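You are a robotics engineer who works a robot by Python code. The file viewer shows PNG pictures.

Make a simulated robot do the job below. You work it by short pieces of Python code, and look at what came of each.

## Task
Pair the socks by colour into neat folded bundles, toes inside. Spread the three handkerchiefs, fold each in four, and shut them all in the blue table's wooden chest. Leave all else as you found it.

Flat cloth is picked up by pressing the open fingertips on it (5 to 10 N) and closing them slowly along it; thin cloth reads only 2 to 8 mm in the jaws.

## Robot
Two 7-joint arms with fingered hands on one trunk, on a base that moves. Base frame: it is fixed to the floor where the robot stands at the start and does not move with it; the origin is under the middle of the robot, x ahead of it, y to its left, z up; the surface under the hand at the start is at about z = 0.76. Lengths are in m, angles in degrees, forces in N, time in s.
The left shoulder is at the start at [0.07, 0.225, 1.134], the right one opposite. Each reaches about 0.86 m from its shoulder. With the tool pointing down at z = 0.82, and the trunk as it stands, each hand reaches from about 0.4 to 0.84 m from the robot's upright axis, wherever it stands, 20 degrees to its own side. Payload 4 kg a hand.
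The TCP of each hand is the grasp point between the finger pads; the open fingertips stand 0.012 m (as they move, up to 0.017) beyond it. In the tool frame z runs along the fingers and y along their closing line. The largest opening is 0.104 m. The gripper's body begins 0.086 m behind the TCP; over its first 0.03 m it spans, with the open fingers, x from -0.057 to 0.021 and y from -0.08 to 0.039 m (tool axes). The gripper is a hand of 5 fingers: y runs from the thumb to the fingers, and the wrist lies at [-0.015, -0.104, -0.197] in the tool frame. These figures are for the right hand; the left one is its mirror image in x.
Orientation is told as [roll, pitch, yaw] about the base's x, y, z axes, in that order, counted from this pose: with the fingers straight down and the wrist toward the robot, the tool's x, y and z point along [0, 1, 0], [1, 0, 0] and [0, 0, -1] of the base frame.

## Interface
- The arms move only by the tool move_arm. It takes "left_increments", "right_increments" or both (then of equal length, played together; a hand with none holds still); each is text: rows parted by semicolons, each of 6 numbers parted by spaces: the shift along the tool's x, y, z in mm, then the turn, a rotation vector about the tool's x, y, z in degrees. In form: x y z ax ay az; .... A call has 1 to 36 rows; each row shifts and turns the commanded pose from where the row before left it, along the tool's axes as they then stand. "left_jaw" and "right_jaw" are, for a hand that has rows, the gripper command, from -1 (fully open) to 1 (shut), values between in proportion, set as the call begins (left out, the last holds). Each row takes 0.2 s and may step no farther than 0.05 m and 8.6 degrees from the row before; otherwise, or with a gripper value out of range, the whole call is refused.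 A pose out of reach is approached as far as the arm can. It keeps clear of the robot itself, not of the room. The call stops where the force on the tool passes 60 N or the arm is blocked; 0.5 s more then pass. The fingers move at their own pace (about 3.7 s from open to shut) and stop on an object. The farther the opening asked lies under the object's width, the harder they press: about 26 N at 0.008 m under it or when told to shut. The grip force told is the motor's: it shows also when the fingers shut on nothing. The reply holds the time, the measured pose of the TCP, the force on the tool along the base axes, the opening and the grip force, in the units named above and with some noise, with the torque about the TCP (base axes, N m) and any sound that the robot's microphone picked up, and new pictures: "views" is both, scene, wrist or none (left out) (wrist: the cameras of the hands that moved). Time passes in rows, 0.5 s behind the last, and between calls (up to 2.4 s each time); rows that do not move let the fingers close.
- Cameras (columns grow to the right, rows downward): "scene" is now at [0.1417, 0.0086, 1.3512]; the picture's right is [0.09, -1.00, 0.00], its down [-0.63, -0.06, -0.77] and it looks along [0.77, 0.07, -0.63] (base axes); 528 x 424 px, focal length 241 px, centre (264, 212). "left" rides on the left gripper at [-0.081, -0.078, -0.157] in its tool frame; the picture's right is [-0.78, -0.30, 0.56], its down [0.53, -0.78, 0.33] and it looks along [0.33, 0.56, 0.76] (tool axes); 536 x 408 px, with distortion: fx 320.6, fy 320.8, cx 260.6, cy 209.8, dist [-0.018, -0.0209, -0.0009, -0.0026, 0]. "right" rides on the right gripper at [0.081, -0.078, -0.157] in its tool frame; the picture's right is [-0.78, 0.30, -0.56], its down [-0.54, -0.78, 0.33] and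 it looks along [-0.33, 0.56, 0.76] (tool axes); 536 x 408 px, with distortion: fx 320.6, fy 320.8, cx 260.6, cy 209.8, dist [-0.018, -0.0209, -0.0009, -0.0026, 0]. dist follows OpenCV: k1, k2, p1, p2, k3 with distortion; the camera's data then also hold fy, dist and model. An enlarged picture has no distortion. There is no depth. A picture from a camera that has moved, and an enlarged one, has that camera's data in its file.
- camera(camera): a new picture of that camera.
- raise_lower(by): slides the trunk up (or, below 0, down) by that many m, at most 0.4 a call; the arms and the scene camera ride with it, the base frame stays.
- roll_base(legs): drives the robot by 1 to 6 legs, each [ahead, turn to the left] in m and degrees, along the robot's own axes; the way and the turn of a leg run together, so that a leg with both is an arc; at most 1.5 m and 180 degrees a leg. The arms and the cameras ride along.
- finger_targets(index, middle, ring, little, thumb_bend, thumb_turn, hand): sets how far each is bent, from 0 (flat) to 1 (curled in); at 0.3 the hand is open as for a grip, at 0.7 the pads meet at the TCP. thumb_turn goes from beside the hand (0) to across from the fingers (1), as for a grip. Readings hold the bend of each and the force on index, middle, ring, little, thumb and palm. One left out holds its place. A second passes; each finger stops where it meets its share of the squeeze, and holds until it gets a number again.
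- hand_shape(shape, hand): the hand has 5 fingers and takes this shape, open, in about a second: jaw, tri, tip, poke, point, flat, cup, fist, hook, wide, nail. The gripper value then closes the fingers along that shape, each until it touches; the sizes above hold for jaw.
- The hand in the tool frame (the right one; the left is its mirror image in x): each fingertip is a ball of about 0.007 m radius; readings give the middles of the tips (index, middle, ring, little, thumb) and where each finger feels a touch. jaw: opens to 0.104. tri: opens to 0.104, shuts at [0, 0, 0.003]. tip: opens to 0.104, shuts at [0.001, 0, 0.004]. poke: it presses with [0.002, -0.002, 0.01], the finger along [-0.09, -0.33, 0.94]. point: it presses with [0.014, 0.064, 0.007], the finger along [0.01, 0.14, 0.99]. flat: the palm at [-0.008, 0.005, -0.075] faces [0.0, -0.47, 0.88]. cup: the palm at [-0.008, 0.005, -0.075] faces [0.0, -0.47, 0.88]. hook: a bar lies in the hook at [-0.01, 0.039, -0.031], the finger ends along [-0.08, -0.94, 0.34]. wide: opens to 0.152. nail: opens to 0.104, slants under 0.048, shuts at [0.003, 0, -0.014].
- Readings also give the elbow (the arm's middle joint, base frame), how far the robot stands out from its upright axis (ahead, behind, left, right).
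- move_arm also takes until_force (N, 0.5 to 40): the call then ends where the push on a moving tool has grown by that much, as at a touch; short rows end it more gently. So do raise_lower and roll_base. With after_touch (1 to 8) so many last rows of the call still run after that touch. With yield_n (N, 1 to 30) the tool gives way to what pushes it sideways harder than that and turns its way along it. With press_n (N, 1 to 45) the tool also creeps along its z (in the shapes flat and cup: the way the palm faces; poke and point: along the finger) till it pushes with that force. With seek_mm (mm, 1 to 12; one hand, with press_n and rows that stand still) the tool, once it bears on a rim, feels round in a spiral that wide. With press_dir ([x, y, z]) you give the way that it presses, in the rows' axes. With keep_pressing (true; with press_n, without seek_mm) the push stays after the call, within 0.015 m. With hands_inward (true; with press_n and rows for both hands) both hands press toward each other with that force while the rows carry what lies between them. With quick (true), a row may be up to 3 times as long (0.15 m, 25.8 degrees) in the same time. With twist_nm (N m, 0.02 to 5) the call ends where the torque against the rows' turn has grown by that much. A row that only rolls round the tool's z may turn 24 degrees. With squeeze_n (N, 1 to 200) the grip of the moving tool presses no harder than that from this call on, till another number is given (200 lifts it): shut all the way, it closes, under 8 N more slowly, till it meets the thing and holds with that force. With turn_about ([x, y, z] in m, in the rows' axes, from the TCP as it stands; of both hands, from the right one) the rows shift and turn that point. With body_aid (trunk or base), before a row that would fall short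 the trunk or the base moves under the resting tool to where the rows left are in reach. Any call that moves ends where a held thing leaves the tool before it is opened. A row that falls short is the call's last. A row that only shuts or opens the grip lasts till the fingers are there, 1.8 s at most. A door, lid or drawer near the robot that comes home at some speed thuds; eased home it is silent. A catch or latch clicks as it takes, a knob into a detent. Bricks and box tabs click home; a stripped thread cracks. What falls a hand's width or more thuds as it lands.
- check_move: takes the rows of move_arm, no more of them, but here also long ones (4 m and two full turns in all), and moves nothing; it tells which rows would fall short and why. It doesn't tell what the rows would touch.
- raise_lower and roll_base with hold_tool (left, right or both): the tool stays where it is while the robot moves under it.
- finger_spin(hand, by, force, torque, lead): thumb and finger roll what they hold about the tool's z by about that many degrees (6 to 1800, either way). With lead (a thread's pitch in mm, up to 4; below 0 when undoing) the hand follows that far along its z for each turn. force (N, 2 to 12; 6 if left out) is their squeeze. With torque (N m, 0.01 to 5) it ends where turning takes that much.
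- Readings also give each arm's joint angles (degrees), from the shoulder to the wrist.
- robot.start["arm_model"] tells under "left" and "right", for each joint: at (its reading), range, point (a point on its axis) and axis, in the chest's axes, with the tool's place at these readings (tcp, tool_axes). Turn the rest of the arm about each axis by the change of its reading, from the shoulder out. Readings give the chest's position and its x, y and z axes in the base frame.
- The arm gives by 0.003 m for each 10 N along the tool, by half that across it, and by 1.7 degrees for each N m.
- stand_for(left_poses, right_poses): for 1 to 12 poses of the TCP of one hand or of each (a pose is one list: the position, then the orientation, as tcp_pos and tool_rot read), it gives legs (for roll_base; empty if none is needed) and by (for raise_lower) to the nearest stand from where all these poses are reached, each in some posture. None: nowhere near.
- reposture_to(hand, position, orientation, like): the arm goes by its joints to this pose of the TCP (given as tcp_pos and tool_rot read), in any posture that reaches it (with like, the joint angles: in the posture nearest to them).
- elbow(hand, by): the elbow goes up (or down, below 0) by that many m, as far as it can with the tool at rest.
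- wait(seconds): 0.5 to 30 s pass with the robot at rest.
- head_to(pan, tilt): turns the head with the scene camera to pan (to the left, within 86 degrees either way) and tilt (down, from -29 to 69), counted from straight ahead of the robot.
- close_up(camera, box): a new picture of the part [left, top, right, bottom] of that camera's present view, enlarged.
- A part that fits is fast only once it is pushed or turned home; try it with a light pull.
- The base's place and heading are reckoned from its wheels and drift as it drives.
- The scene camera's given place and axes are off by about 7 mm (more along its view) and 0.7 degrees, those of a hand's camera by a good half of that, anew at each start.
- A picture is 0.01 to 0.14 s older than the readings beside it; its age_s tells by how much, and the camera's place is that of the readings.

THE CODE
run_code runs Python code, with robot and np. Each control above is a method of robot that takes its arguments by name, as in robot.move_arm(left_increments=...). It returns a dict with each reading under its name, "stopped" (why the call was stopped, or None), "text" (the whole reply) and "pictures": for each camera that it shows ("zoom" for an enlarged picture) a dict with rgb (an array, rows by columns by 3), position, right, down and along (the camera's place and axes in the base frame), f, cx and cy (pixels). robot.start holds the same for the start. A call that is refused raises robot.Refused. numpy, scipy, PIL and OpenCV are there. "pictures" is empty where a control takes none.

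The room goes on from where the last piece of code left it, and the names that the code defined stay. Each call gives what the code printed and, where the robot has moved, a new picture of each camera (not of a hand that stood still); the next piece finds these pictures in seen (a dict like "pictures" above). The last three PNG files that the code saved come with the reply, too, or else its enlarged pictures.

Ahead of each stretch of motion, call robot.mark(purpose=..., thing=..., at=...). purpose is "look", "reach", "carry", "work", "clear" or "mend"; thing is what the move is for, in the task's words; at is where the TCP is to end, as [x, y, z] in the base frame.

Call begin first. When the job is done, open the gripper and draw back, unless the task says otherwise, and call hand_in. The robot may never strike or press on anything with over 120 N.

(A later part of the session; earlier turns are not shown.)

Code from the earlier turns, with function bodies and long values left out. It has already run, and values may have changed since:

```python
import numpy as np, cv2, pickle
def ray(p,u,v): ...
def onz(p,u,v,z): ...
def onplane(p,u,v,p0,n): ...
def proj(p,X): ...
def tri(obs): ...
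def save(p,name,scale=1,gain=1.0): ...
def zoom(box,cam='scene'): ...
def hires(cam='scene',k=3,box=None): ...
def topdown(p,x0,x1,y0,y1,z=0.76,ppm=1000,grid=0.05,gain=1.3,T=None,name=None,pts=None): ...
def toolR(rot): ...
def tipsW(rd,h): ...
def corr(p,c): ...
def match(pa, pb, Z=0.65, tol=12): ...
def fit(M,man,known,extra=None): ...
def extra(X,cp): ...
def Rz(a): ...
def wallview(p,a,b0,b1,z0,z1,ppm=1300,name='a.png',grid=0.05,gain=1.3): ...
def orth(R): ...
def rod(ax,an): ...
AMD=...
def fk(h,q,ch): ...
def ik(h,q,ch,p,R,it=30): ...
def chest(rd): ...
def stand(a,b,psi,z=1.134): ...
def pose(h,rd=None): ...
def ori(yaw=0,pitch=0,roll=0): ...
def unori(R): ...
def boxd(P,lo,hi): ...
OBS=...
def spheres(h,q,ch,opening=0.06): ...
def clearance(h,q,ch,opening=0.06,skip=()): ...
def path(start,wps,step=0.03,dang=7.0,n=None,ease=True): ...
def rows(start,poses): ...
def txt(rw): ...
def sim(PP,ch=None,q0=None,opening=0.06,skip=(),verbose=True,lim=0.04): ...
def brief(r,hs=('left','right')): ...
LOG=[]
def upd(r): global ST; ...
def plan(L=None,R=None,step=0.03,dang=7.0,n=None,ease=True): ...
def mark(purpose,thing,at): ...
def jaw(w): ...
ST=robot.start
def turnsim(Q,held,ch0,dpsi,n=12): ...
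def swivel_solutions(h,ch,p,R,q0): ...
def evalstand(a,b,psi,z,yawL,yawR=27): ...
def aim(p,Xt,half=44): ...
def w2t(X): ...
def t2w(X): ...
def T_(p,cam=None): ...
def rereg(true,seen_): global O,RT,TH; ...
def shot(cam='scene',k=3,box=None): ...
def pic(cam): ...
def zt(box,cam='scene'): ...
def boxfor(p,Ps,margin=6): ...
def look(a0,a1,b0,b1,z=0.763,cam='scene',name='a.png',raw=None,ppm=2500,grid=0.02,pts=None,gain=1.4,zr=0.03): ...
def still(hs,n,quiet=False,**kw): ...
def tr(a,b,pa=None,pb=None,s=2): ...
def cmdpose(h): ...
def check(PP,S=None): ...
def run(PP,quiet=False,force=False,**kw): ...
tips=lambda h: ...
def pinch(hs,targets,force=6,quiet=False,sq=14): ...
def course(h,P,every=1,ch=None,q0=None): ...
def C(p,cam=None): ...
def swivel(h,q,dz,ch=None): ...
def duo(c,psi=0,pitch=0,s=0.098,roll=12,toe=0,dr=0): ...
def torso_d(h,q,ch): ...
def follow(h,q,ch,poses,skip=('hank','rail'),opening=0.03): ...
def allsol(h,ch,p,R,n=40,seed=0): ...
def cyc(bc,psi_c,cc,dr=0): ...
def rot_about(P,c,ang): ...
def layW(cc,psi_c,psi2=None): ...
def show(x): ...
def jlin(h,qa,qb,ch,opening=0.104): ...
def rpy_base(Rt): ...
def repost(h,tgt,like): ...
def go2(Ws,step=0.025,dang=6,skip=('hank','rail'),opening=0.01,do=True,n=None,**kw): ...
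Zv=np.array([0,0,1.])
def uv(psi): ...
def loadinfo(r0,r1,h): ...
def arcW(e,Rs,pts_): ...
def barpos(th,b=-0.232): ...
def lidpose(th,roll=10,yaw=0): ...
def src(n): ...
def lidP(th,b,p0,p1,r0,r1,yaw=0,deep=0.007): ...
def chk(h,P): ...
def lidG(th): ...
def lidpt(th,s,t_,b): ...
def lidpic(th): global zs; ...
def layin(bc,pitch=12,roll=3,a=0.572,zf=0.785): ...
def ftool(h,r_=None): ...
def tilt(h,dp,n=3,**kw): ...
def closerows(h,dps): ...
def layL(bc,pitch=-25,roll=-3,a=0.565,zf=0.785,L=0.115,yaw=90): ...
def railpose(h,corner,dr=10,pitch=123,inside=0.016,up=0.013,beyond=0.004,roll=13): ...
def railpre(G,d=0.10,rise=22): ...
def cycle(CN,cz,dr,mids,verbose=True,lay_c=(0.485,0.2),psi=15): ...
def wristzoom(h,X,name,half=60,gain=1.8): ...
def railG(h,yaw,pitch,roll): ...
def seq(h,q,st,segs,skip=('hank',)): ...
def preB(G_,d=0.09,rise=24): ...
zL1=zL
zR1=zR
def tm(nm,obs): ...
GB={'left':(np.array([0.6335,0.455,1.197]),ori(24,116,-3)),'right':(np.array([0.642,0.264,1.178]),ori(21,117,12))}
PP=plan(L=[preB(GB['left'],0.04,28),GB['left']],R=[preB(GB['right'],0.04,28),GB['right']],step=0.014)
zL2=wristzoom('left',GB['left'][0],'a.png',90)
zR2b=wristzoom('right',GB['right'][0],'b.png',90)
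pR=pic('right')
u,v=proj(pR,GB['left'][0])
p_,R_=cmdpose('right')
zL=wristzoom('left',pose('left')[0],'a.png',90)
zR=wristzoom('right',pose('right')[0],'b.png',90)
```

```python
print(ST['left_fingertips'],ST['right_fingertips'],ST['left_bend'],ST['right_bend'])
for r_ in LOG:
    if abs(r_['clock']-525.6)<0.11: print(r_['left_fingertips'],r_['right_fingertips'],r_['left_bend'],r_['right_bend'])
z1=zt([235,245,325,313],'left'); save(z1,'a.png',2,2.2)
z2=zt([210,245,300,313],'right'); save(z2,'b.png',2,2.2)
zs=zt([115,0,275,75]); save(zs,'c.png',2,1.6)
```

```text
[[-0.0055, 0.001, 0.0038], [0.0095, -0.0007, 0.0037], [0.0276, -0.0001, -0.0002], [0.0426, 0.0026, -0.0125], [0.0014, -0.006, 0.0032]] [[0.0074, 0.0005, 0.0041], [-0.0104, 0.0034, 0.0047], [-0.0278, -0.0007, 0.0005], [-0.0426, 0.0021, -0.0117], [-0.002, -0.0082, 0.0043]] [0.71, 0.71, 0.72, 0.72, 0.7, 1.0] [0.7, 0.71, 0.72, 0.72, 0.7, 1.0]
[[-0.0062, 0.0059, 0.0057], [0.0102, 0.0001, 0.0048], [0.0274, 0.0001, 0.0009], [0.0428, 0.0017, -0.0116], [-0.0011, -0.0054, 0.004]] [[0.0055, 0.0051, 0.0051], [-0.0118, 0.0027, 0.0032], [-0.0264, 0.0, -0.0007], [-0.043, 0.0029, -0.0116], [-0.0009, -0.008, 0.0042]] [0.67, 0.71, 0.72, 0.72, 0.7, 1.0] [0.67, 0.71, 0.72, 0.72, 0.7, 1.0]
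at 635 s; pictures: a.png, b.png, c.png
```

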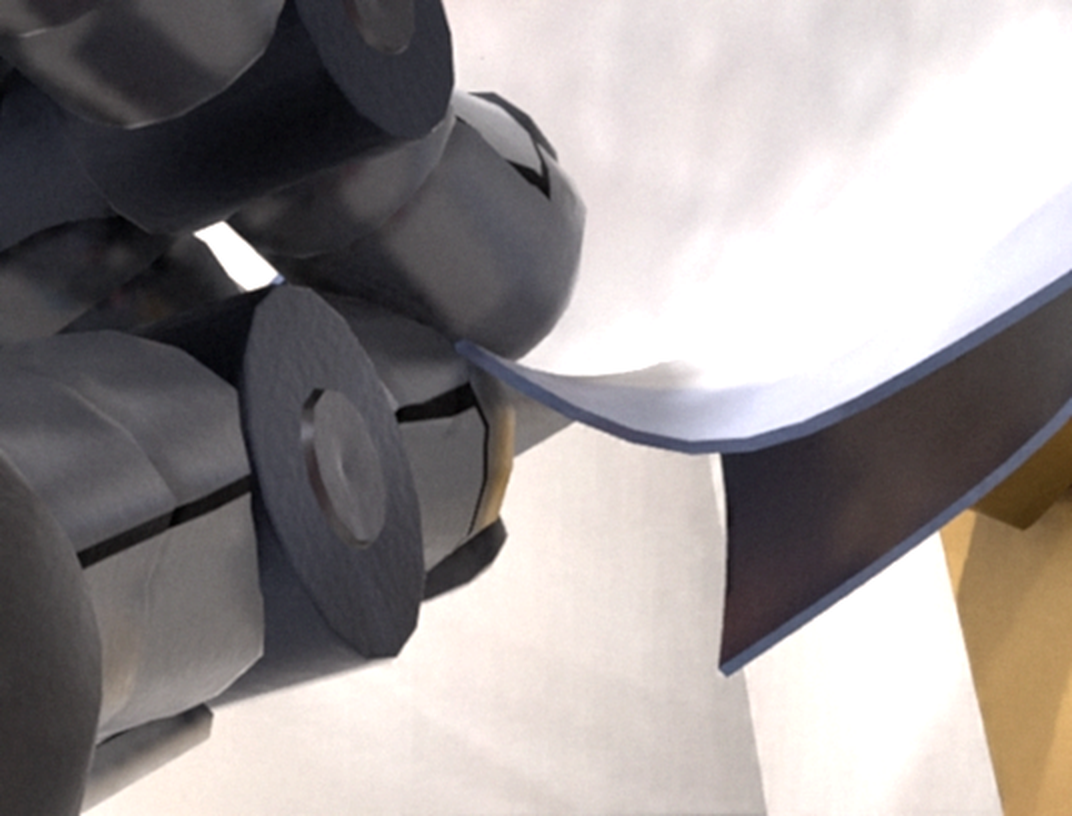

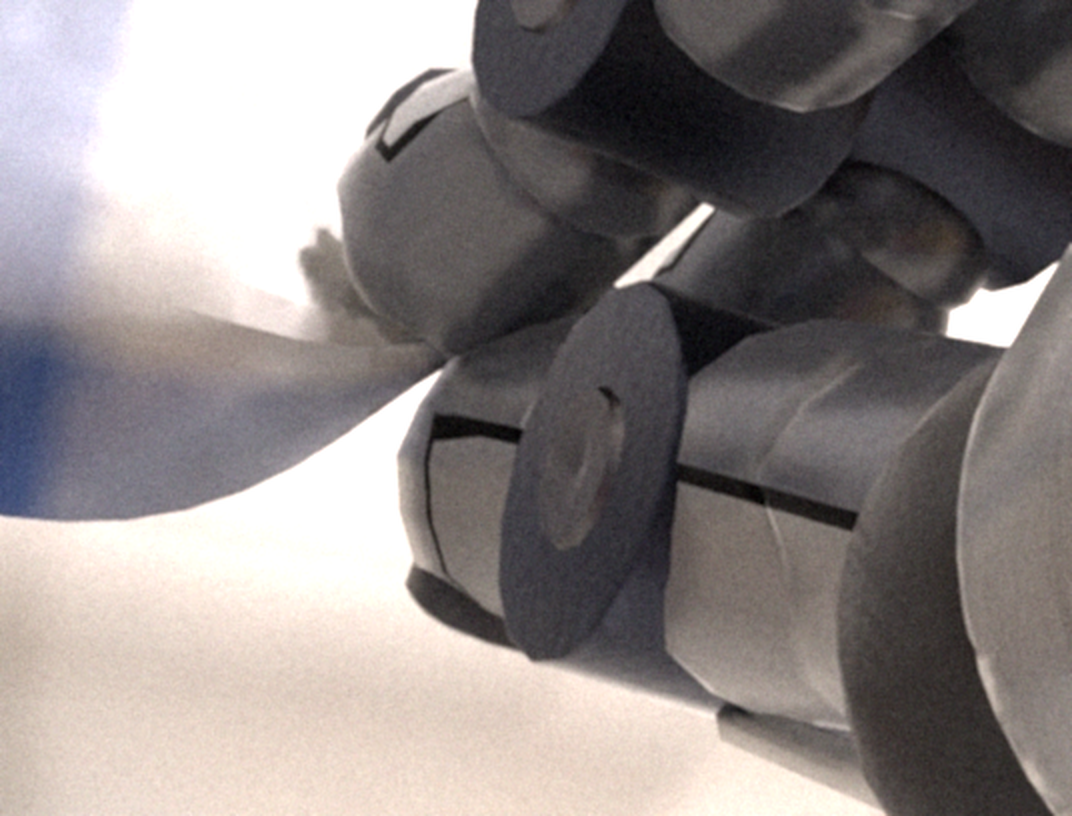

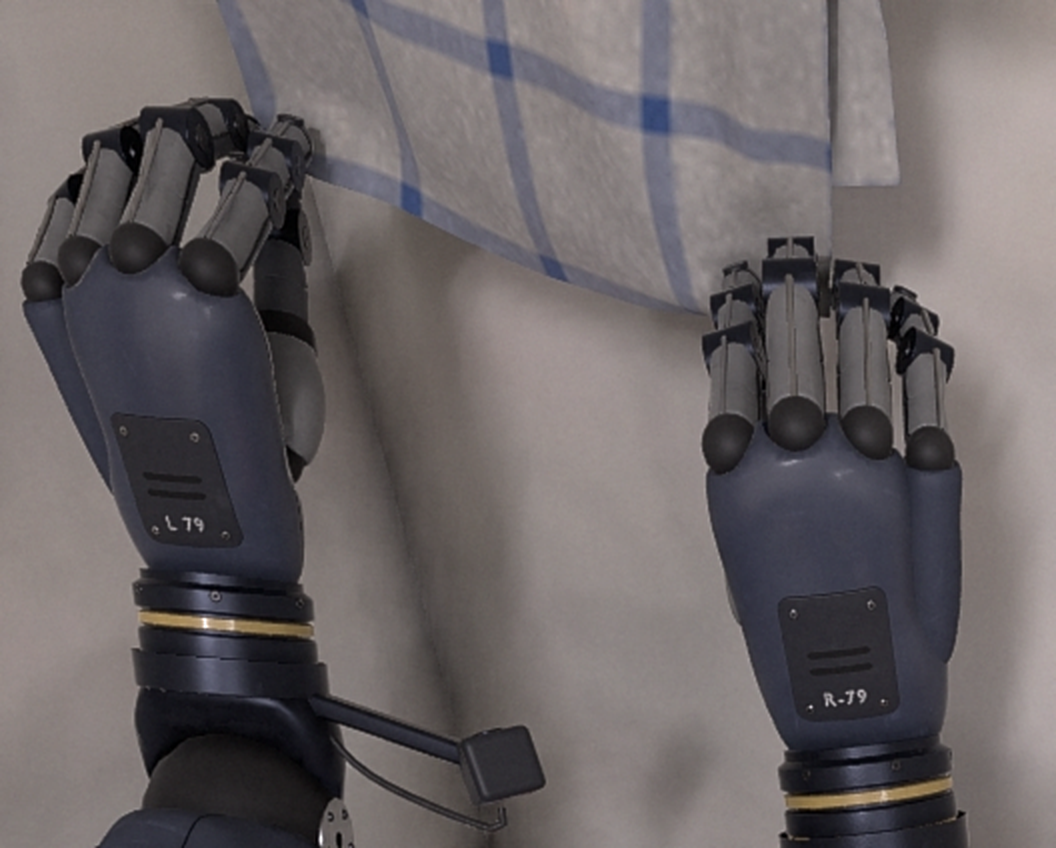

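```python
mark('mend','blue handkerchief',(pose('left')[0]+pose('right')[0])/2+[0.005,0,0.009])
PP={}
for h,adv,dr_ in[('left',0.006,3),('right',0.004,2)]:
    p_,R_=cmdpose(h); y_,pt_,r_=(24,116,-3) if h=='left' else (21,117,12)
    PP[h]=[(p_+adv*f*uv(8)+0.009*g*Zv,ori(y_,pt_,r_+dr_*g)) for f,g in[(0,0),(0,0),(0,0),(0,0),(0,0),(0,0.3),(0,0.7),(0.2,1),(0.6,1),(1,1)]]
sim(PP,opening=0.04,skip=('hank',))
r=run(PP,left_jaw=jaw(0.04),right_jaw=jaw(0.04))
zL=wristzoom('left',pose('left')[0],'a.png',90); zR=wristzoom('right',pose('right')[0],'b.png',90)
```

```text
left n 10 err 0.0002 q [ 67.  14. -38.  25.  40.  66.   1.] elbow [0.238 0.276 1.059] max b 0.282 {'rail': (0.031, 'tip', 8)}
right n 10 err 0.0001 q [ 72.  -9. -84.  33. -96. -76. 142.] elbow [ 0.442 -0.117  1.07 ] max b -0.111 {}
between arms (np.float64(0.032), 'cam', 'cam', 0)
t 636.8 stopped None {}
  left [0.6393 0.4558 1.2066] [-155.9   63.8  179.7] F [-4.0, -2.0, -1.2] w 0.0407 g 0.0 [0.1, 0.0, 0.1, 0.0, 0.1, 0.0] elb [0.239 0.275 1.06 ] q [67.4, 13.4, -38.3, 24.6, 39.4, 66.8, 1.0]
  right [0.6524 0.2642 1.1861] [-159.1   62.7 -166.1] F [-1.2, -2.9, -0.8] w 0.0403 g 0.0 [0.0, 0.0, 0.0, 0.0, 0.1, 0.0] elb [ 0.44  -0.114  1.071] q [71.6, -9.9, -84.3, 31.9, -96.3, -75.9, 141.9]
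at 637 s; pictures: scene, right, left, a.png, b.png
```

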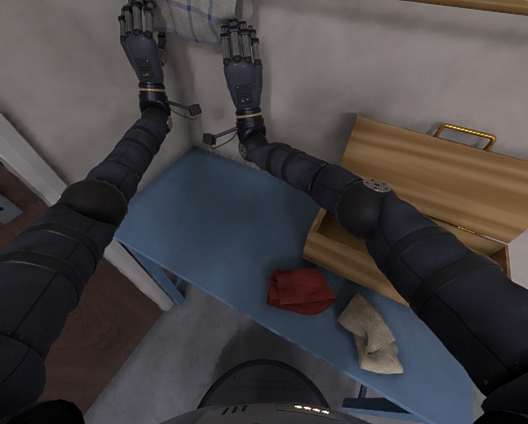

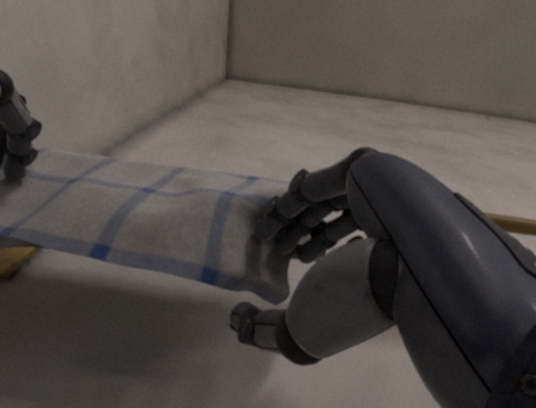

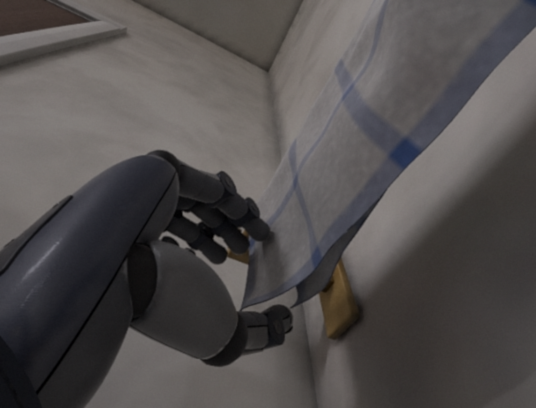

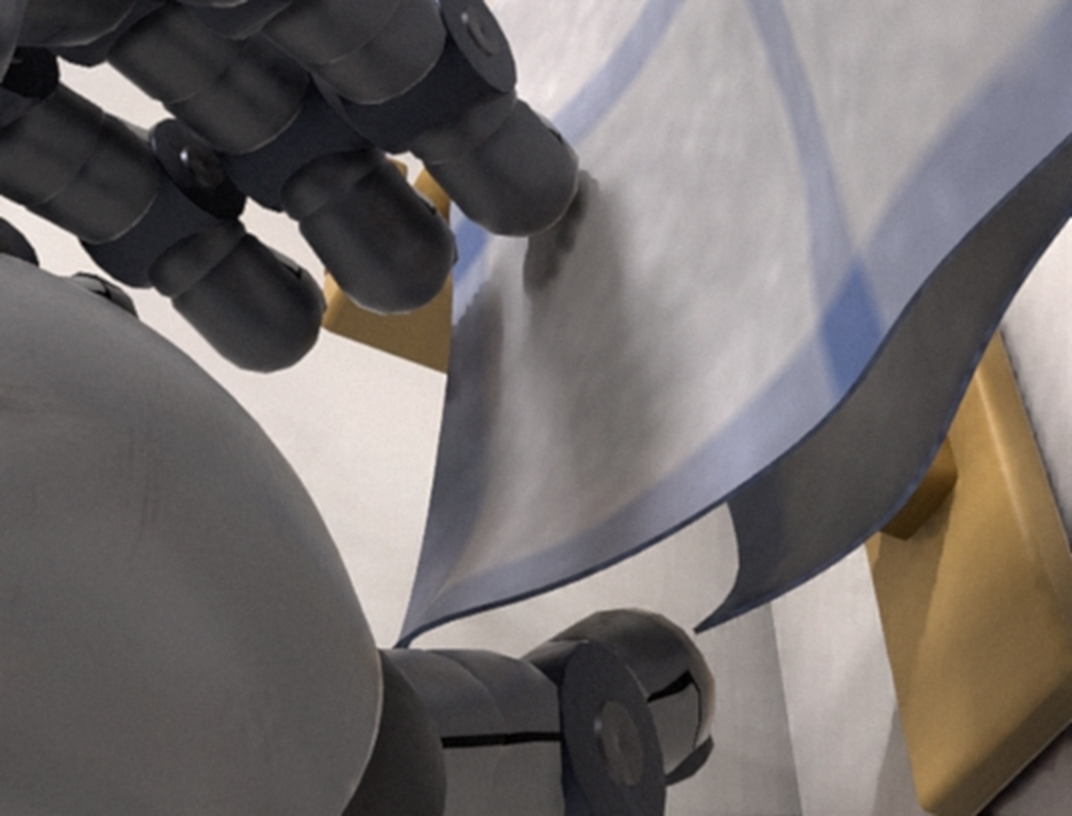

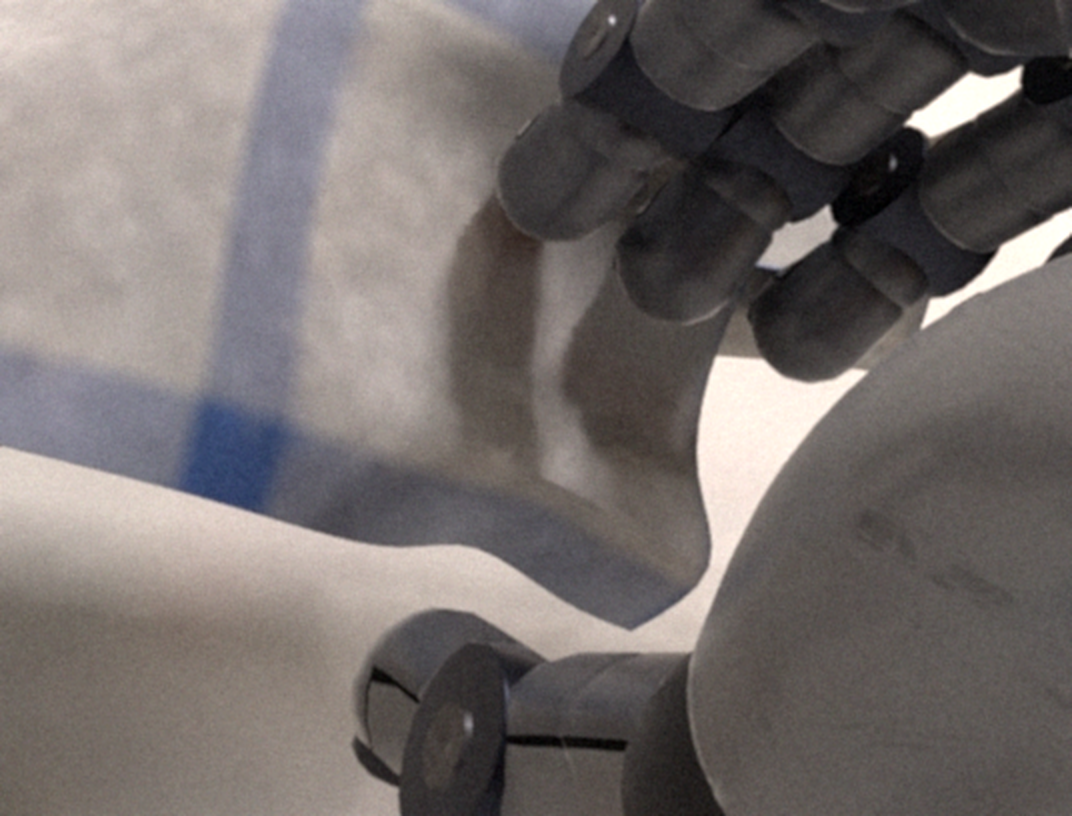

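```python
print(np.round(tips('right'),4)); print(np.round(tips('left'),4))
for nm,px in[('hem',(470,548)),('corner',(632,628)),('stripe',(222,505)),('bend',(700,575))]:
    print(nm,[onplane(zR,px[0]/2,px[1]/2,np.array([a,0,0.]),np.array([1.,0,0])).round(3).tolist() for a in(0.645,0.655,0.665,0.675)])
zs=zt([175,0,275,75]); save(zs,'c.png',2,1.6)
pL=pic('left'); print(proj(pL,np.array([0.655,0.3,1.17])),proj(pL,np.array([0.655,0.26,1.17])))
for nm,px in[('L hem',(540,590)),('L corner',(398,645)),('back',(697,631))]:
    print(nm,[onplane(zL,px[0]/2,px[1]/2,np.array([a,0,0.]),np.array([1.,0,0])).round(3).tolist() for a in(0.63,0.64,0.65,0.66)])
```

```text
[[0.6405 0.2671 1.2108]
 [0.6501 0.2532 1.2139]
 [0.655  0.2367 1.2138]
 [0.6551 0.2179 1.2109]
 [0.6668 0.2704 1.1624]]
[[0.634  0.4462 1.2324]
 [0.6274 0.4624 1.2319]
 [0.617  0.4762 1.2302]
 [0.6005 0.4853 1.2286]
 [0.6532 0.4622 1.182 ]]
hem [[0.645, 0.268, 1.157], [0.655, 0.268, 1.168], [0.665, 0.269, 1.178], [0.675, 0.269, 1.188]]
corner [[0.645, 0.253, 1.151], [0.655, 0.253, 1.161], [0.665, 0.252, 1.171], [0.675, 0.251, 1.18]]
stripe [[0.645, 0.29, 1.158], [0.655, 0.292, 1.168], [0.665, 0.294, 1.179], [0.675, 0.296, 1.189]]
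bend [[0.645, 0.248, 1.158], [0.655, 0.247, 1.169], [0.665, 0.245, 1.179], [0.675, 0.244, 1.19]]
[557.5726  21.3268] [320860.6       -30.1378]
L hem [[0.63, 0.44, 1.167], [0.64, 0.458, 1.185], [0.65, 0.476, 1.202], [0.66, 0.494, 1.22]]
L corner [[0.63, 0.467, 1.182], [0.64, 0.49, 1.202], [0.65, 0.512, 1.222], [0.66, 0.535, 1.242]]
back [[0.63, 0.42, 1.148], [0.64, 0.434, 1.162], [0.65, 0.449, 1.177], [0.66, 0.463, 1.191]]
at 637 s; pictures: c.png
```

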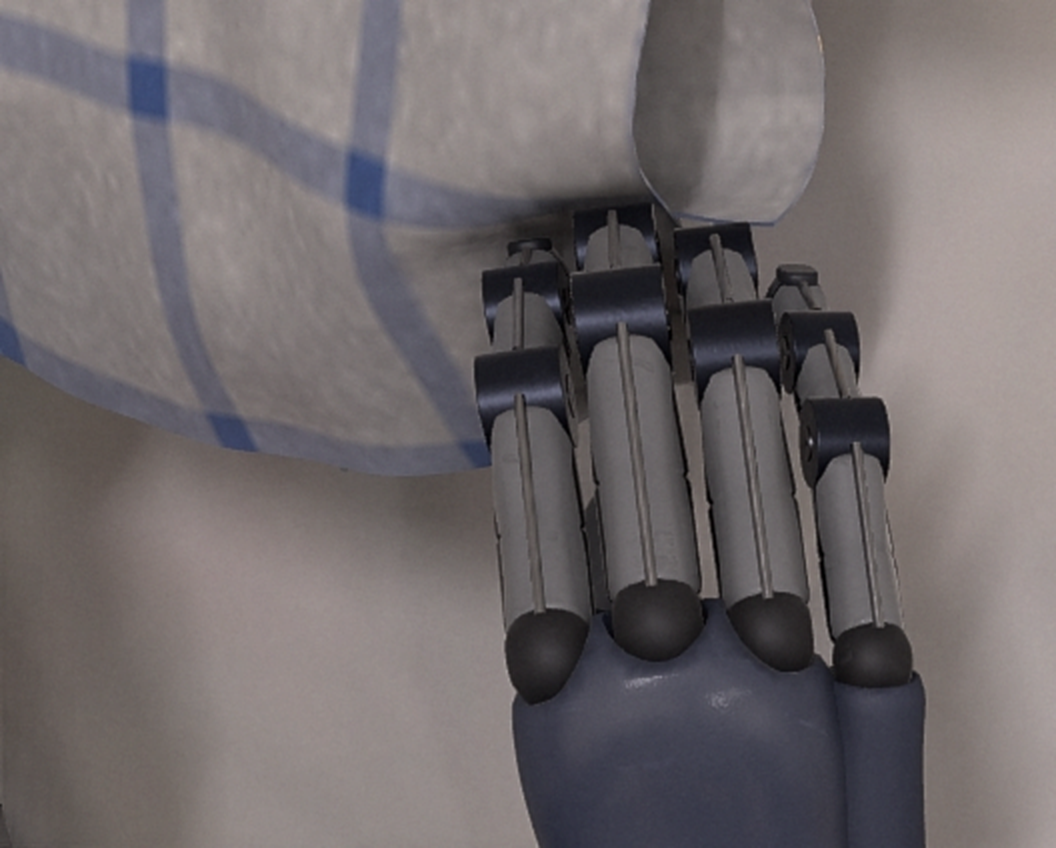

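```python
tm('R stripe',[(zs,(482,452)),(zR,(235,458))])
pR=pic('right'); 
tm('mid stripe',[(zs,(232,432)),(pR,(100*2,251*2))])
tm('cross',[(zs,(366,185)),(pR,(226*2,191*2))])
z3=zt([150,150,350,330],'right'); save(z3,'a.png',2,2.0)
```

```text
R stripe [0.6562 0.2948 1.1783] [0.0025 0.0025]
mid stripe [0.6484 0.3572 1.1753] [0.001 0.001]
cross [0.6268 0.2951 1.2296] [0.0003 0.0003]
at 637 s; pictures: a.png
```

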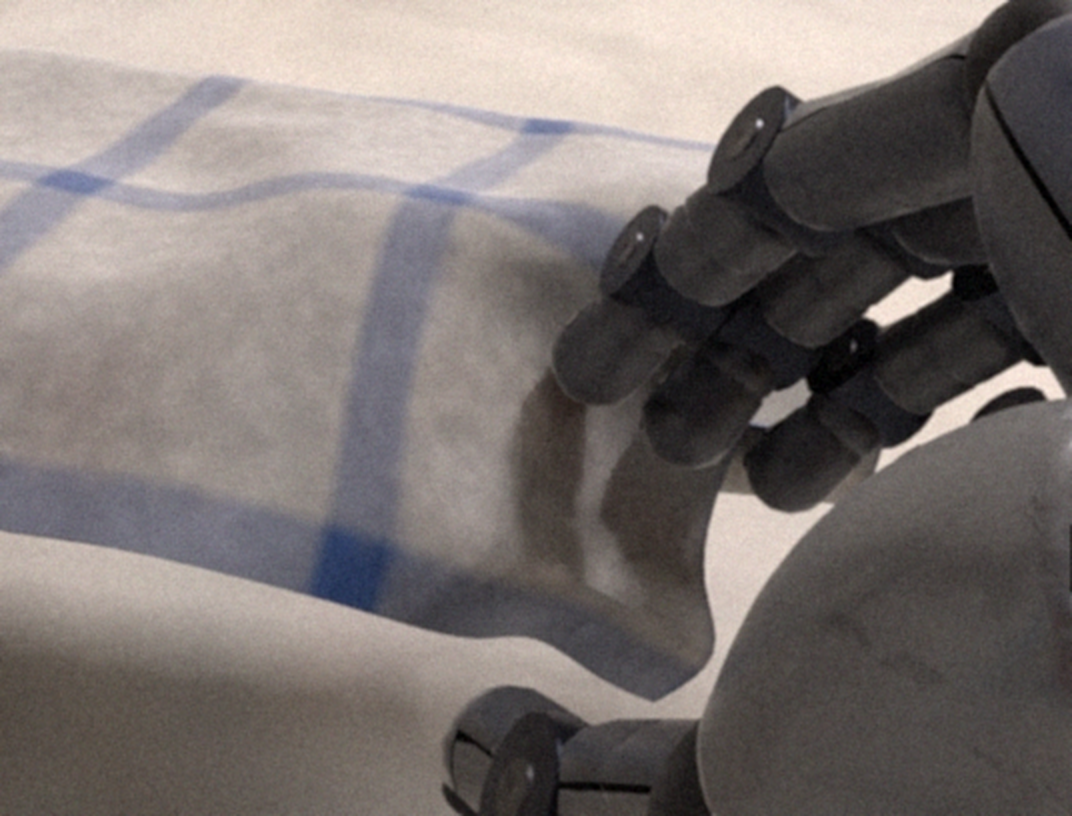

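```python
pl,Rl=cmdpose('left'); p_,R_=cmdpose('right')
PP=plan(R=[(p_+[-0.012,0,-0.012],ori(17,118,17)),(p_+[-0.035,-0.002,-0.03],ori(6,121,24))],step=0.007,dang=3,n=9)
PP['left']=[(pl,Rl)]*len(PP['right'])
sim(PP,opening=0.04,skip=('hank',))
r=run(PP,left_jaw=1,right_jaw=jaw(0.048),squeeze_n=10); print(r['left_fingertips'])
zL=wristzoom('left',pose('left')[0],'a.png',90); zR=wristzoom('right',[0.648,0.27,1.175],'b.png',90)
zs=zt([175,0,275,75]); save(zs,'c.png',2,1.6)
```

```text
right n 9 err 0.0001 q [ 68.  -7. -86.  41. -98. -78. 128.] elbow [ 0.443 -0.13   1.05 ] max b -0.115 {}
left n 9 err 0.0001 q [ 68.  13. -38.  24.  39.  67.   1.] elbow [0.24  0.275 1.062] max b 0.275 {'rail': (0.031, 'tip', 0)}
between arms (np.float64(0.038), 'cam', 'cam', 0)
t 639.5 stopped None {}
  right [0.618  0.2623 1.1564] [-173.7   59.  -156.1] F [0.8, 0.0, 1.6] w 0.0467 g 0.1 [0.1, 0.0, 0.1, 0.1, 0.0, 0.0] elb [ 0.443 -0.13   1.05 ] q [68.0, -7.2, -86.2, 40.5, -98.5, -77.7, 128.4]
  left [0.6396 0.456  1.2061] [-155.9   63.8  179.7] F [-2.0, -1.4, -0.1] w 0.0 g 10.1 [0.1, 0.0, 0.0, 0.0, 0.0, 0.0] elb [0.239 0.275 1.061] q [67.4, 13.4, -38.3, 24.4, 39.4, 66.9, 1.1]
[[-0.0071, 0.0048, 0.0044], [0.0115, 0.0032, 0.0042], [0.0281, -0.0005, 0.0013], [0.0426, 0.0018, -0.0119], [0.0008, -0.0067, 0.0041]]
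at 640 s; pictures: scene, right, left, a.png, b.png, c.png
```

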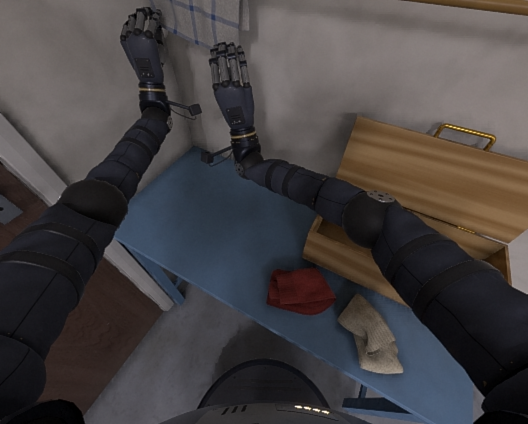

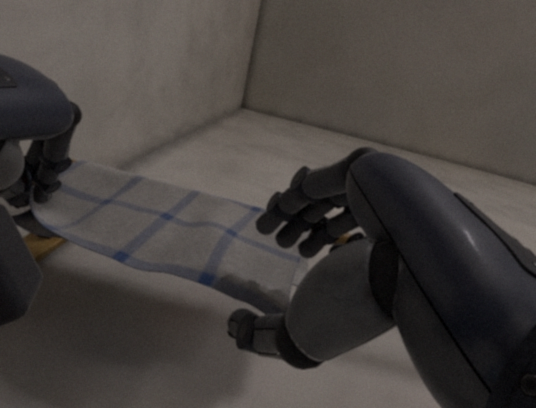

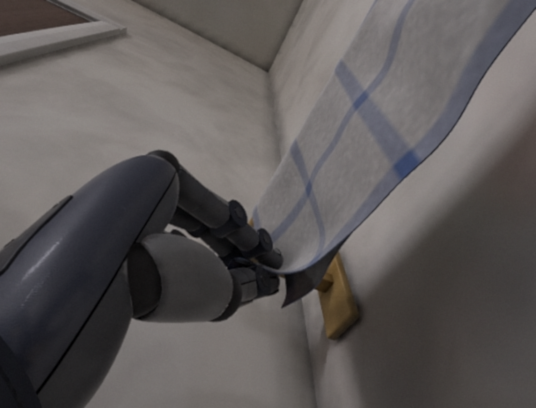

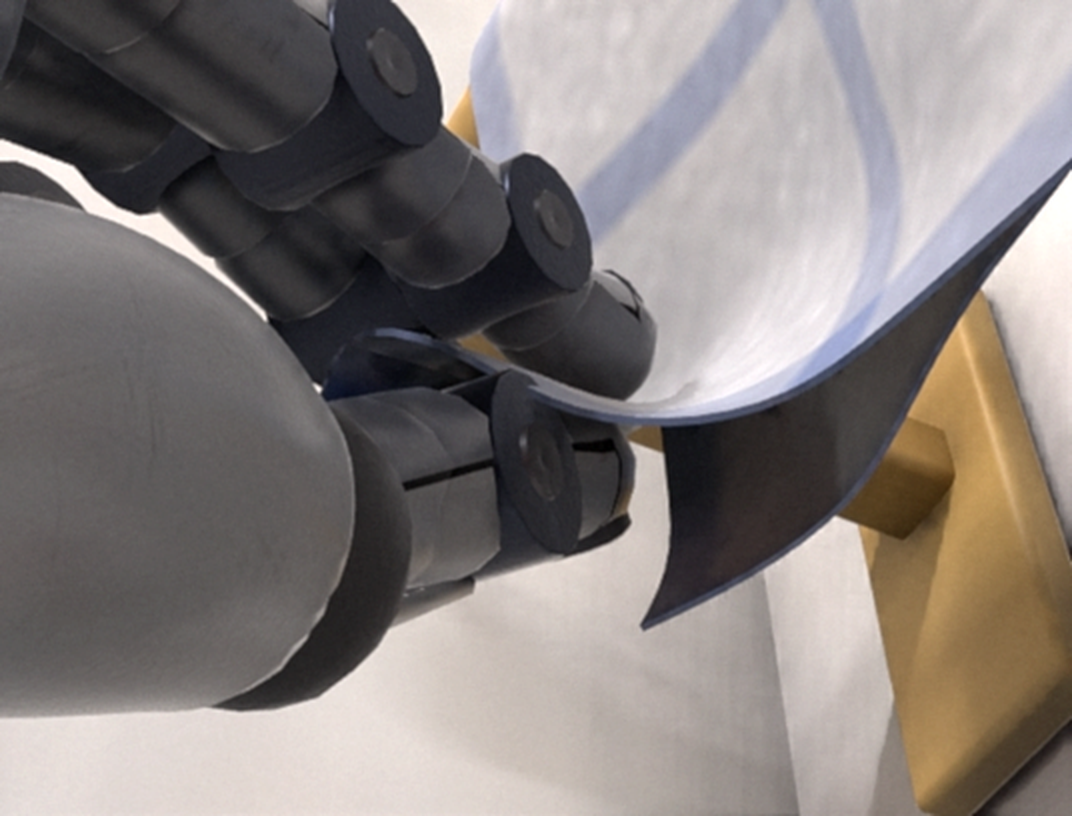

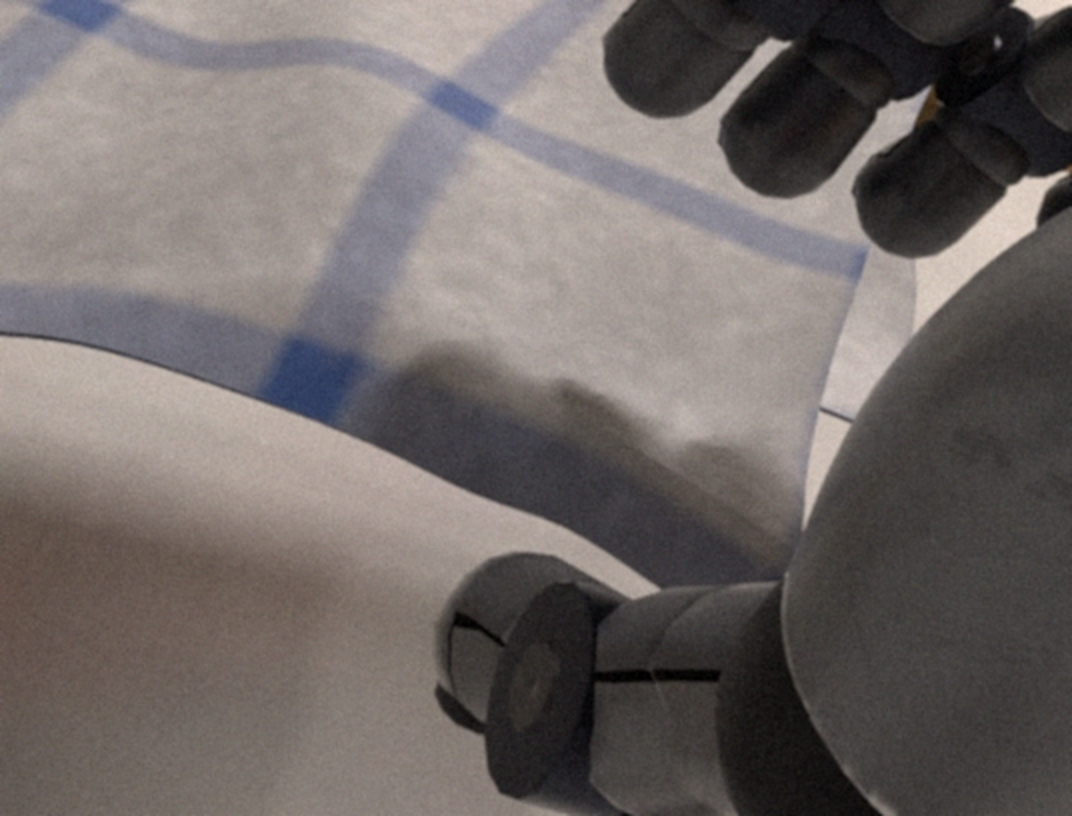

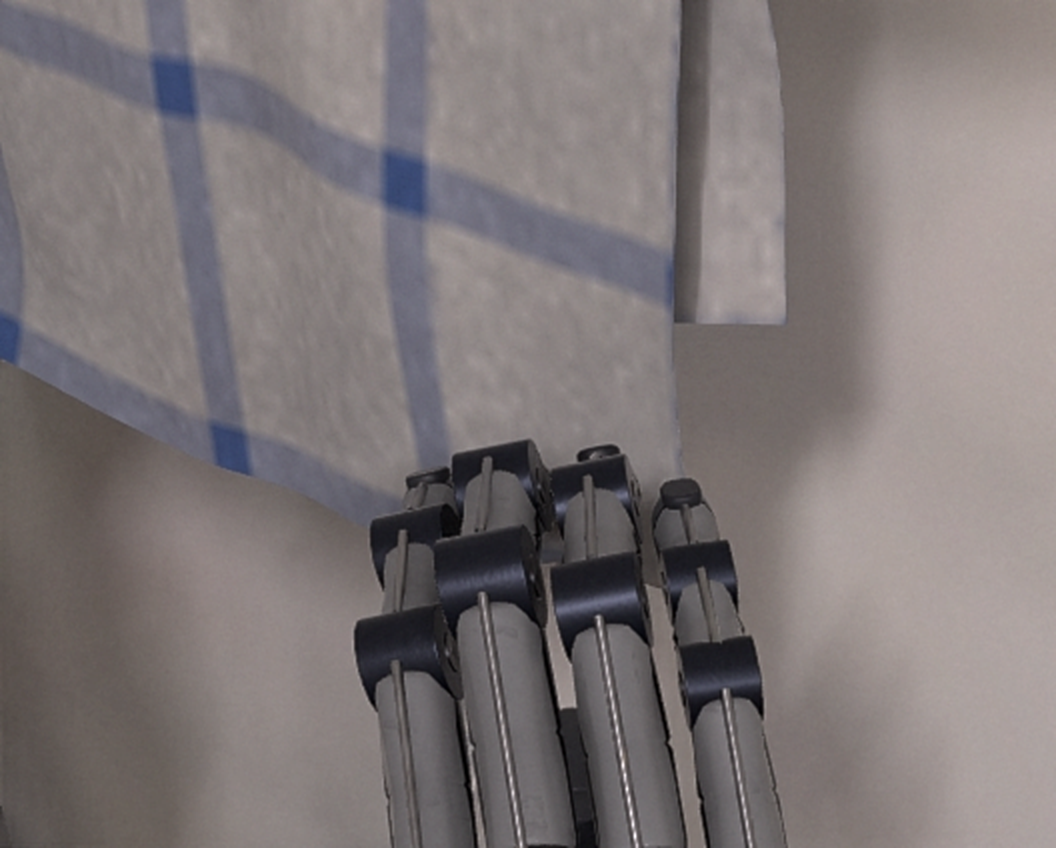

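```python
x1=tm('cross',[(zs,(405,183)),(zR,(463,107))]); x2=tm('edge cross',[(zs,(671,283)),(zR,(862,264))])
pR=pic('right'); tm('mid hem',[(zs,(230,448)),(pR,(120*2,257*2))])
for nm,px in[('stripe',(312,380)),('hem',(560,523)),('hem2',(660,585))]:
    X=[onplane(zR,px[0]/2,px[1]/2,np.array([a,0,0.]),np.array([1.,0,0])) for a in(0.635,0.645,0.655,0.665)]
    print(nm,[x.round(3).tolist() for x in X],[np.linalg.norm(x-x1).round(3) for x in X])
print(np.round(tips('right'),4))
```

```text
cross [0.6404 0.2942 1.2269] [0.002 0.002]
edge cross [0.642  0.2359 1.2179] [0.0023 0.0023]
mid hem [0.6507 0.3599 1.1713] [0.0014 0.0014]
stripe [[0.635, 0.292, 1.153], [0.645, 0.295, 1.166], [0.655, 0.297, 1.178], [0.665, 0.3, 1.19]] [np.float64(0.074), np.float64(0.061), np.float64(0.051), np.float64(0.045)]
hem [[0.635, 0.264, 1.143], [0.645, 0.264, 1.154], [0.655, 0.264, 1.166], [0.665, 0.264, 1.177]] [np.float64(0.09), np.float64(0.079), np.float64(0.07), np.float64(0.063)]
hem2 [[0.635, 0.253, 1.138], [0.645, 0.252, 1.149], [0.655, 0.251, 1.16], [0.665, 0.251, 1.171]] [np.float64(0.098), np.float64(0.088), np.float64(0.08), np.float64(0.075)]
[[0.6026 0.2675 1.1834]
 [0.6097 0.2535 1.1876]
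 [0.6146 0.2366 1.1891]
 [0.6114 0.2174 1.1885]
 [0.6359 0.266  1.1301]]
at 640 s; pictures: none, as the robot has not moved
```

```python
import inspect
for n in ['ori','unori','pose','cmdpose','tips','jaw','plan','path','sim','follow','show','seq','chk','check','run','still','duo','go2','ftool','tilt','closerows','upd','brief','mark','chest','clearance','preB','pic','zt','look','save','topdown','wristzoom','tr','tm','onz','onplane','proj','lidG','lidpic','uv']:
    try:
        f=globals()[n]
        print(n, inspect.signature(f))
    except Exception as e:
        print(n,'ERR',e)
print(OBS.keys())
brief()
```

```text
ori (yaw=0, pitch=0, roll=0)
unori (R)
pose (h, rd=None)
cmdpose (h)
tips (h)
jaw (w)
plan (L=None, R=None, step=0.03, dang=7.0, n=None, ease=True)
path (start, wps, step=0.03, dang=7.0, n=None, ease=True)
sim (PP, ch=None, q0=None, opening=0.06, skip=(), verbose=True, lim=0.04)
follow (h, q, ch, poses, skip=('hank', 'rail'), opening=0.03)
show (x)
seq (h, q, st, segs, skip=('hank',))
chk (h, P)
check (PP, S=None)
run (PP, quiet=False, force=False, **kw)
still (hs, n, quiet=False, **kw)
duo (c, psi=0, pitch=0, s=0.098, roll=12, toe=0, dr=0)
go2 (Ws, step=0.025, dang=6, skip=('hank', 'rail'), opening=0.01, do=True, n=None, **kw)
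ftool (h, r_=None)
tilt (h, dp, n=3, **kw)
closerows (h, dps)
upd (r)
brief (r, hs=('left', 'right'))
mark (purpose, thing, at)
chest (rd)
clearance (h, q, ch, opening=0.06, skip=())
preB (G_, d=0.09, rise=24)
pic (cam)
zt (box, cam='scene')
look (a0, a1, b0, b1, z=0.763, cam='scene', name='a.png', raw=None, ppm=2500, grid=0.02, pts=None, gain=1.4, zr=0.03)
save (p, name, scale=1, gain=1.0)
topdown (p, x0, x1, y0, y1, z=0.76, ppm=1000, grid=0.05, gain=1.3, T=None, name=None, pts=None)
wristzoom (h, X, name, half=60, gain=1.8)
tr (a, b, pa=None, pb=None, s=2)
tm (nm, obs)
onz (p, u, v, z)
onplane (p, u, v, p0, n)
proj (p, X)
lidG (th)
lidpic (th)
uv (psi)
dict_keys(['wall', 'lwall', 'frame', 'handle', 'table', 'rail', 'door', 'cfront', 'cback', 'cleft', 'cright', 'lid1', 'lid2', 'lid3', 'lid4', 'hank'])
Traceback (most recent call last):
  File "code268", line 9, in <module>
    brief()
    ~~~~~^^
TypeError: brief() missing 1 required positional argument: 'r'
at 640 s; pictures: none, as the robot has not moved
```

```python
ps=pic('scene'); save(ps,'a.png',2,1.3)
zs=look(0.6,0.7,0.19,0.50,z=1.12,name=None,raw='b.png',zr=0.19)
pr=pic('right'); save(pr,'c.png',2,1.5)
for h in ('left','right'): ftool(h); print(np.round(tips(h),4), ST[h+'_opening'] if h+'_opening' in ST else None)
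print([k for k in ST.keys()])
```

```text
left [0.6396 0.456  1.2061] [-155.9   63.8  179.7] Ft [ 0.4  1.  -2.2] Mt [ 0.46 -0.47  0.21] tip z [442.3 440.9 436.3 432.6 431.9]
[[0.6441 0.4502 1.2123]
 [0.6371 0.4674 1.2109]
 [0.6295 0.4822 1.2063]
 [0.6118 0.4903 1.2026]
 [0.6453 0.4594 1.2019]] None
right [0.618  0.2623 1.1564] [-173.7   59.  -156.1] Ft [-0.9  1.   1.2] Mt [-0.12 -0.29 -0.24] tip z [413.4 417.6 419.1 418.5 360.1]
[[0.6026 0.2675 1.1834]
 [0.6097 0.2535 1.1876]
 [0.6146 0.2366 1.1891]
 [0.6114 0.2174 1.1885]
 [0.6359 0.266  1.1301]] None
['stopped', 'text', 'clock', 'left_tcp_pos', 'left_tool_rot', 'left_ft_force', 'left_ft_torque', 'left_width', 'left_finger_force', 'left_shape', 'left_bend', 'left_finger forces', 'left_fingertips', 'left_joint angles', 'left_elbow', 'right_tcp_pos', 'right_tool_rot', 'right_ft_force', 'right_ft_torque', 'right_width', 'right_finger_force', 'right_shape', 'right_bend', 'right_finger forces', 'right_fingertips', 'right_joint angles', 'right_elbow', "left joints allow a turn about the tool's z of", "right joints allow a turn about the tool's z of", 'trunk travel left (down, up)', 'robot x, y, heading', 'stands out', 'chest position', 'chest axes', 'head pan, tilt', 'pictures']
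at 640 s; pictures: a.png, b.png, c.png
```

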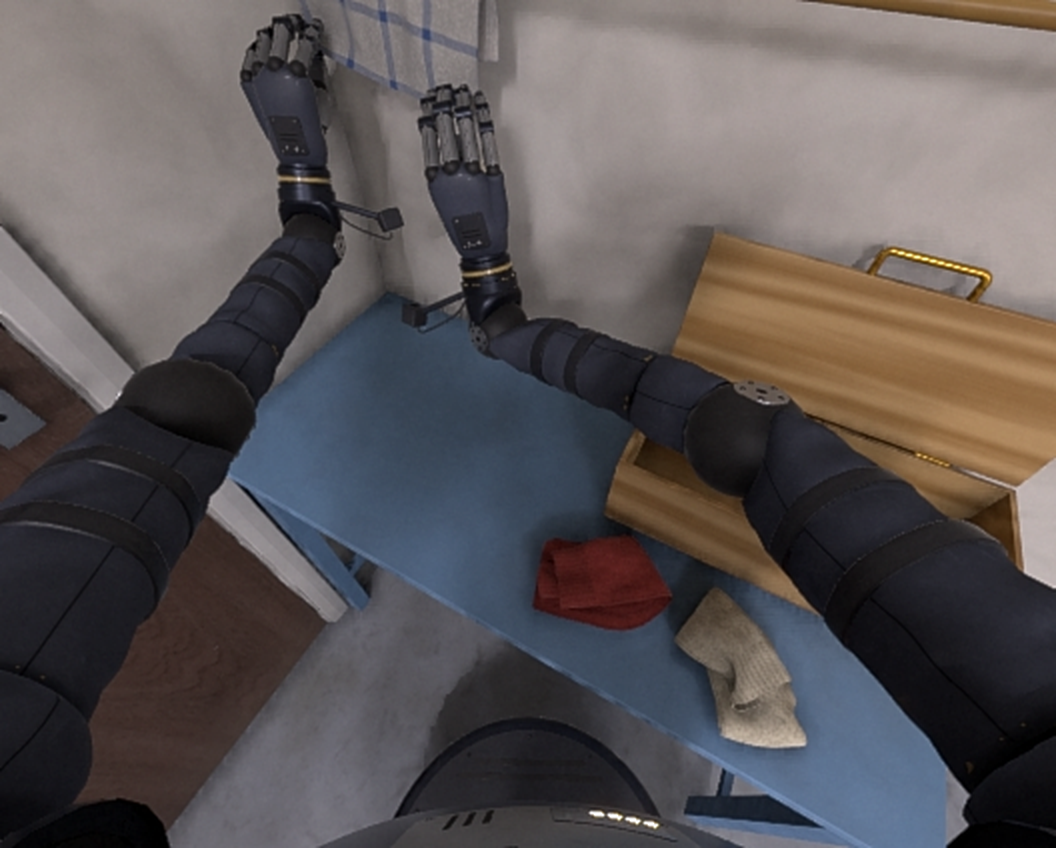

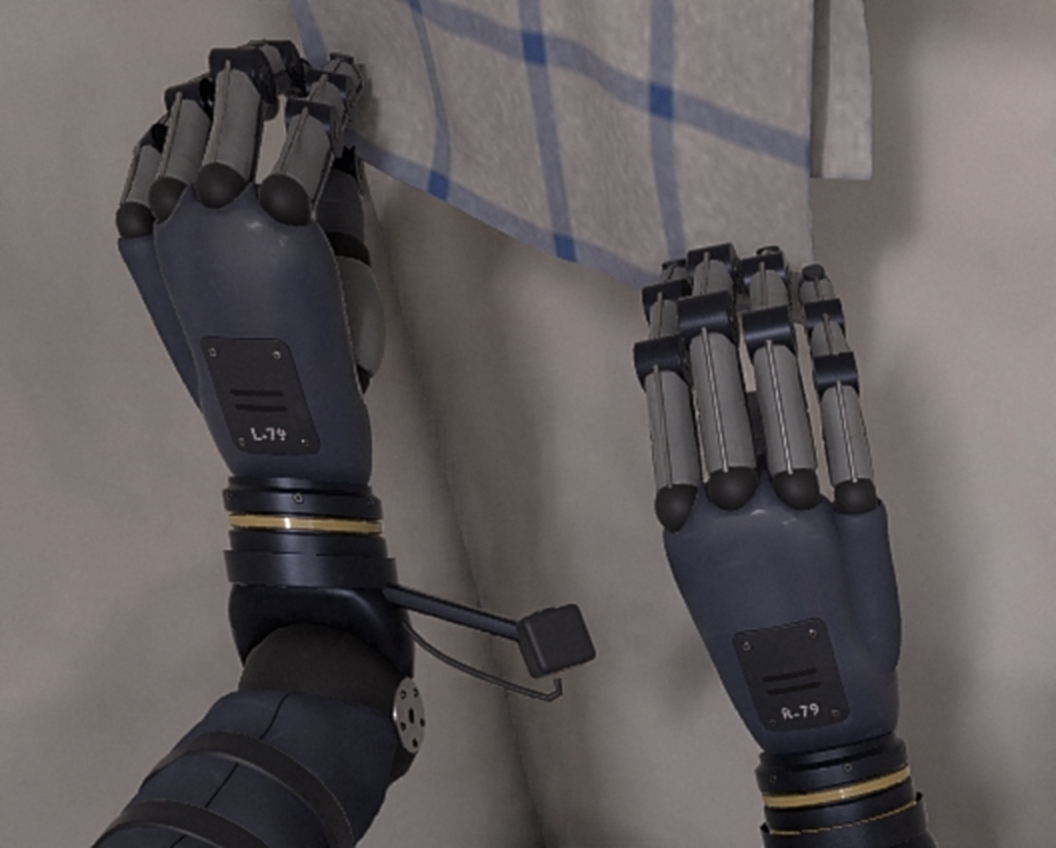

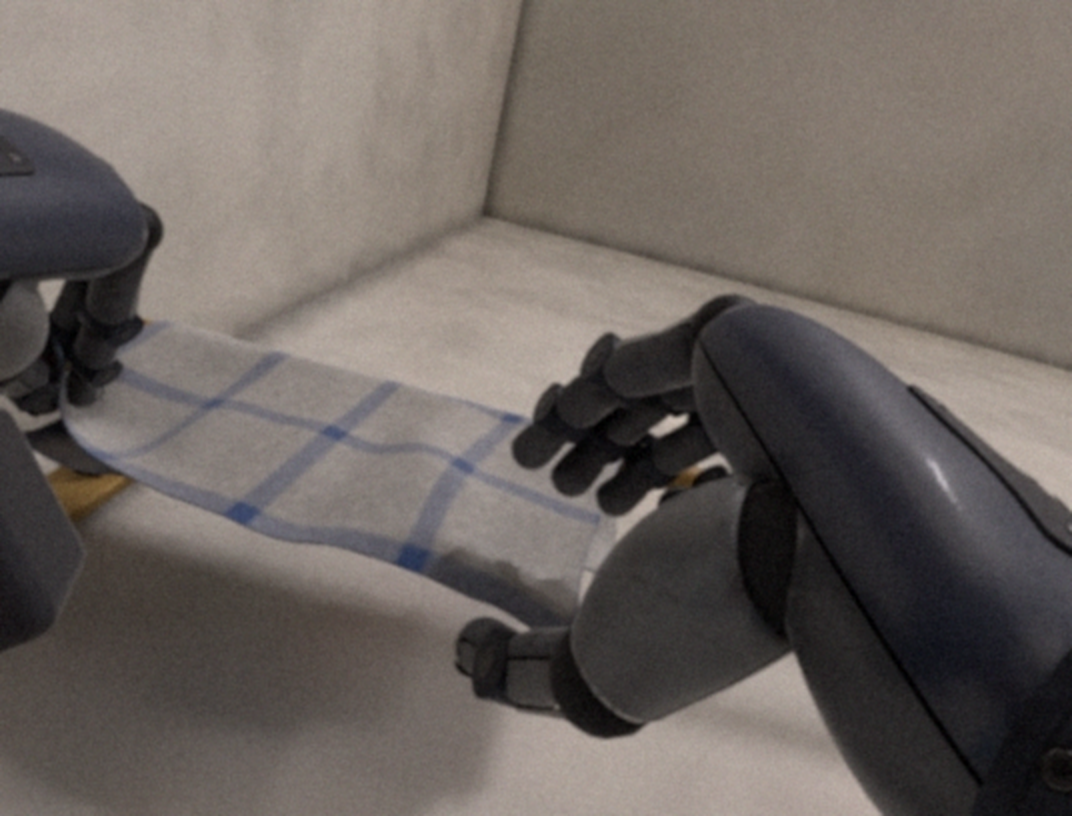

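```python
for h in ('left','right'): print(h,ST[h+'_bend'],ST[h+'_width'],ST[h+'_fingertips'],ST[h+'_finger forces'],ST[h+'_joint angles'])
print(np.degrees(AMD['right']['rng']).round())
Rg=ori(5,121,24)
PP=plan(R=[(np.array([0.645,0.259,1.147]),Rg),(np.array([0.661,0.258,1.152]),Rg),(np.array([0.660,0.258,1.188]),Rg)],step=0.012,dang=4)
Q=sim(PP,opening=0.06,skip=('hank','rail'))
print(check(PP),len(PP['right']))
```

```text
left [0.7, 0.71, 0.72, 0.72, 0.7, 1.0] 0.0 [[-0.0071, 0.0048, 0.0044], [0.0115, 0.0032, 0.0042], [0.0281, -0.0005, 0.0013], [0.0426, 0.0018, -0.0119], [0.0008, -0.0067, 0.0041]] [0.1, 0.0, 0.0, 0.0, 0.0, 0.0] [67.4, 13.4, -38.3, 24.4, 39.4, 66.9, 1.1]
right [0.51, 0.52, 0.52, 0.52, 0.54, 1.0] 0.0467 [[0.0057, 0.0307, 0.004], [-0.0105, 0.0315, 0.0043], [-0.0277, 0.0312, 0.0003], [-0.0429, 0.0334, -0.0117], [0.0007, -0.0319, 0.0026]] [0.1, 0.0, 0.1, 0.1, 0.0, 0.0] [68.0, -7.2, -86.2, 40.5, -98.5, -77.7, 128.4]
[[ -66.  170.]
 [ -23.  147.]
 [-147.  147.]
 [   2.  144.]
 [-164.  164.]
 [-115.  115.]
 [-172.  172.]]
right n 8 err 0.0002 q [ 72.  -9. -85.  32. -98. -75. 134.] elbow [ 0.445 -0.12   1.073] max b -0.101 {}
True 8
at 640 s; pictures: scene
```

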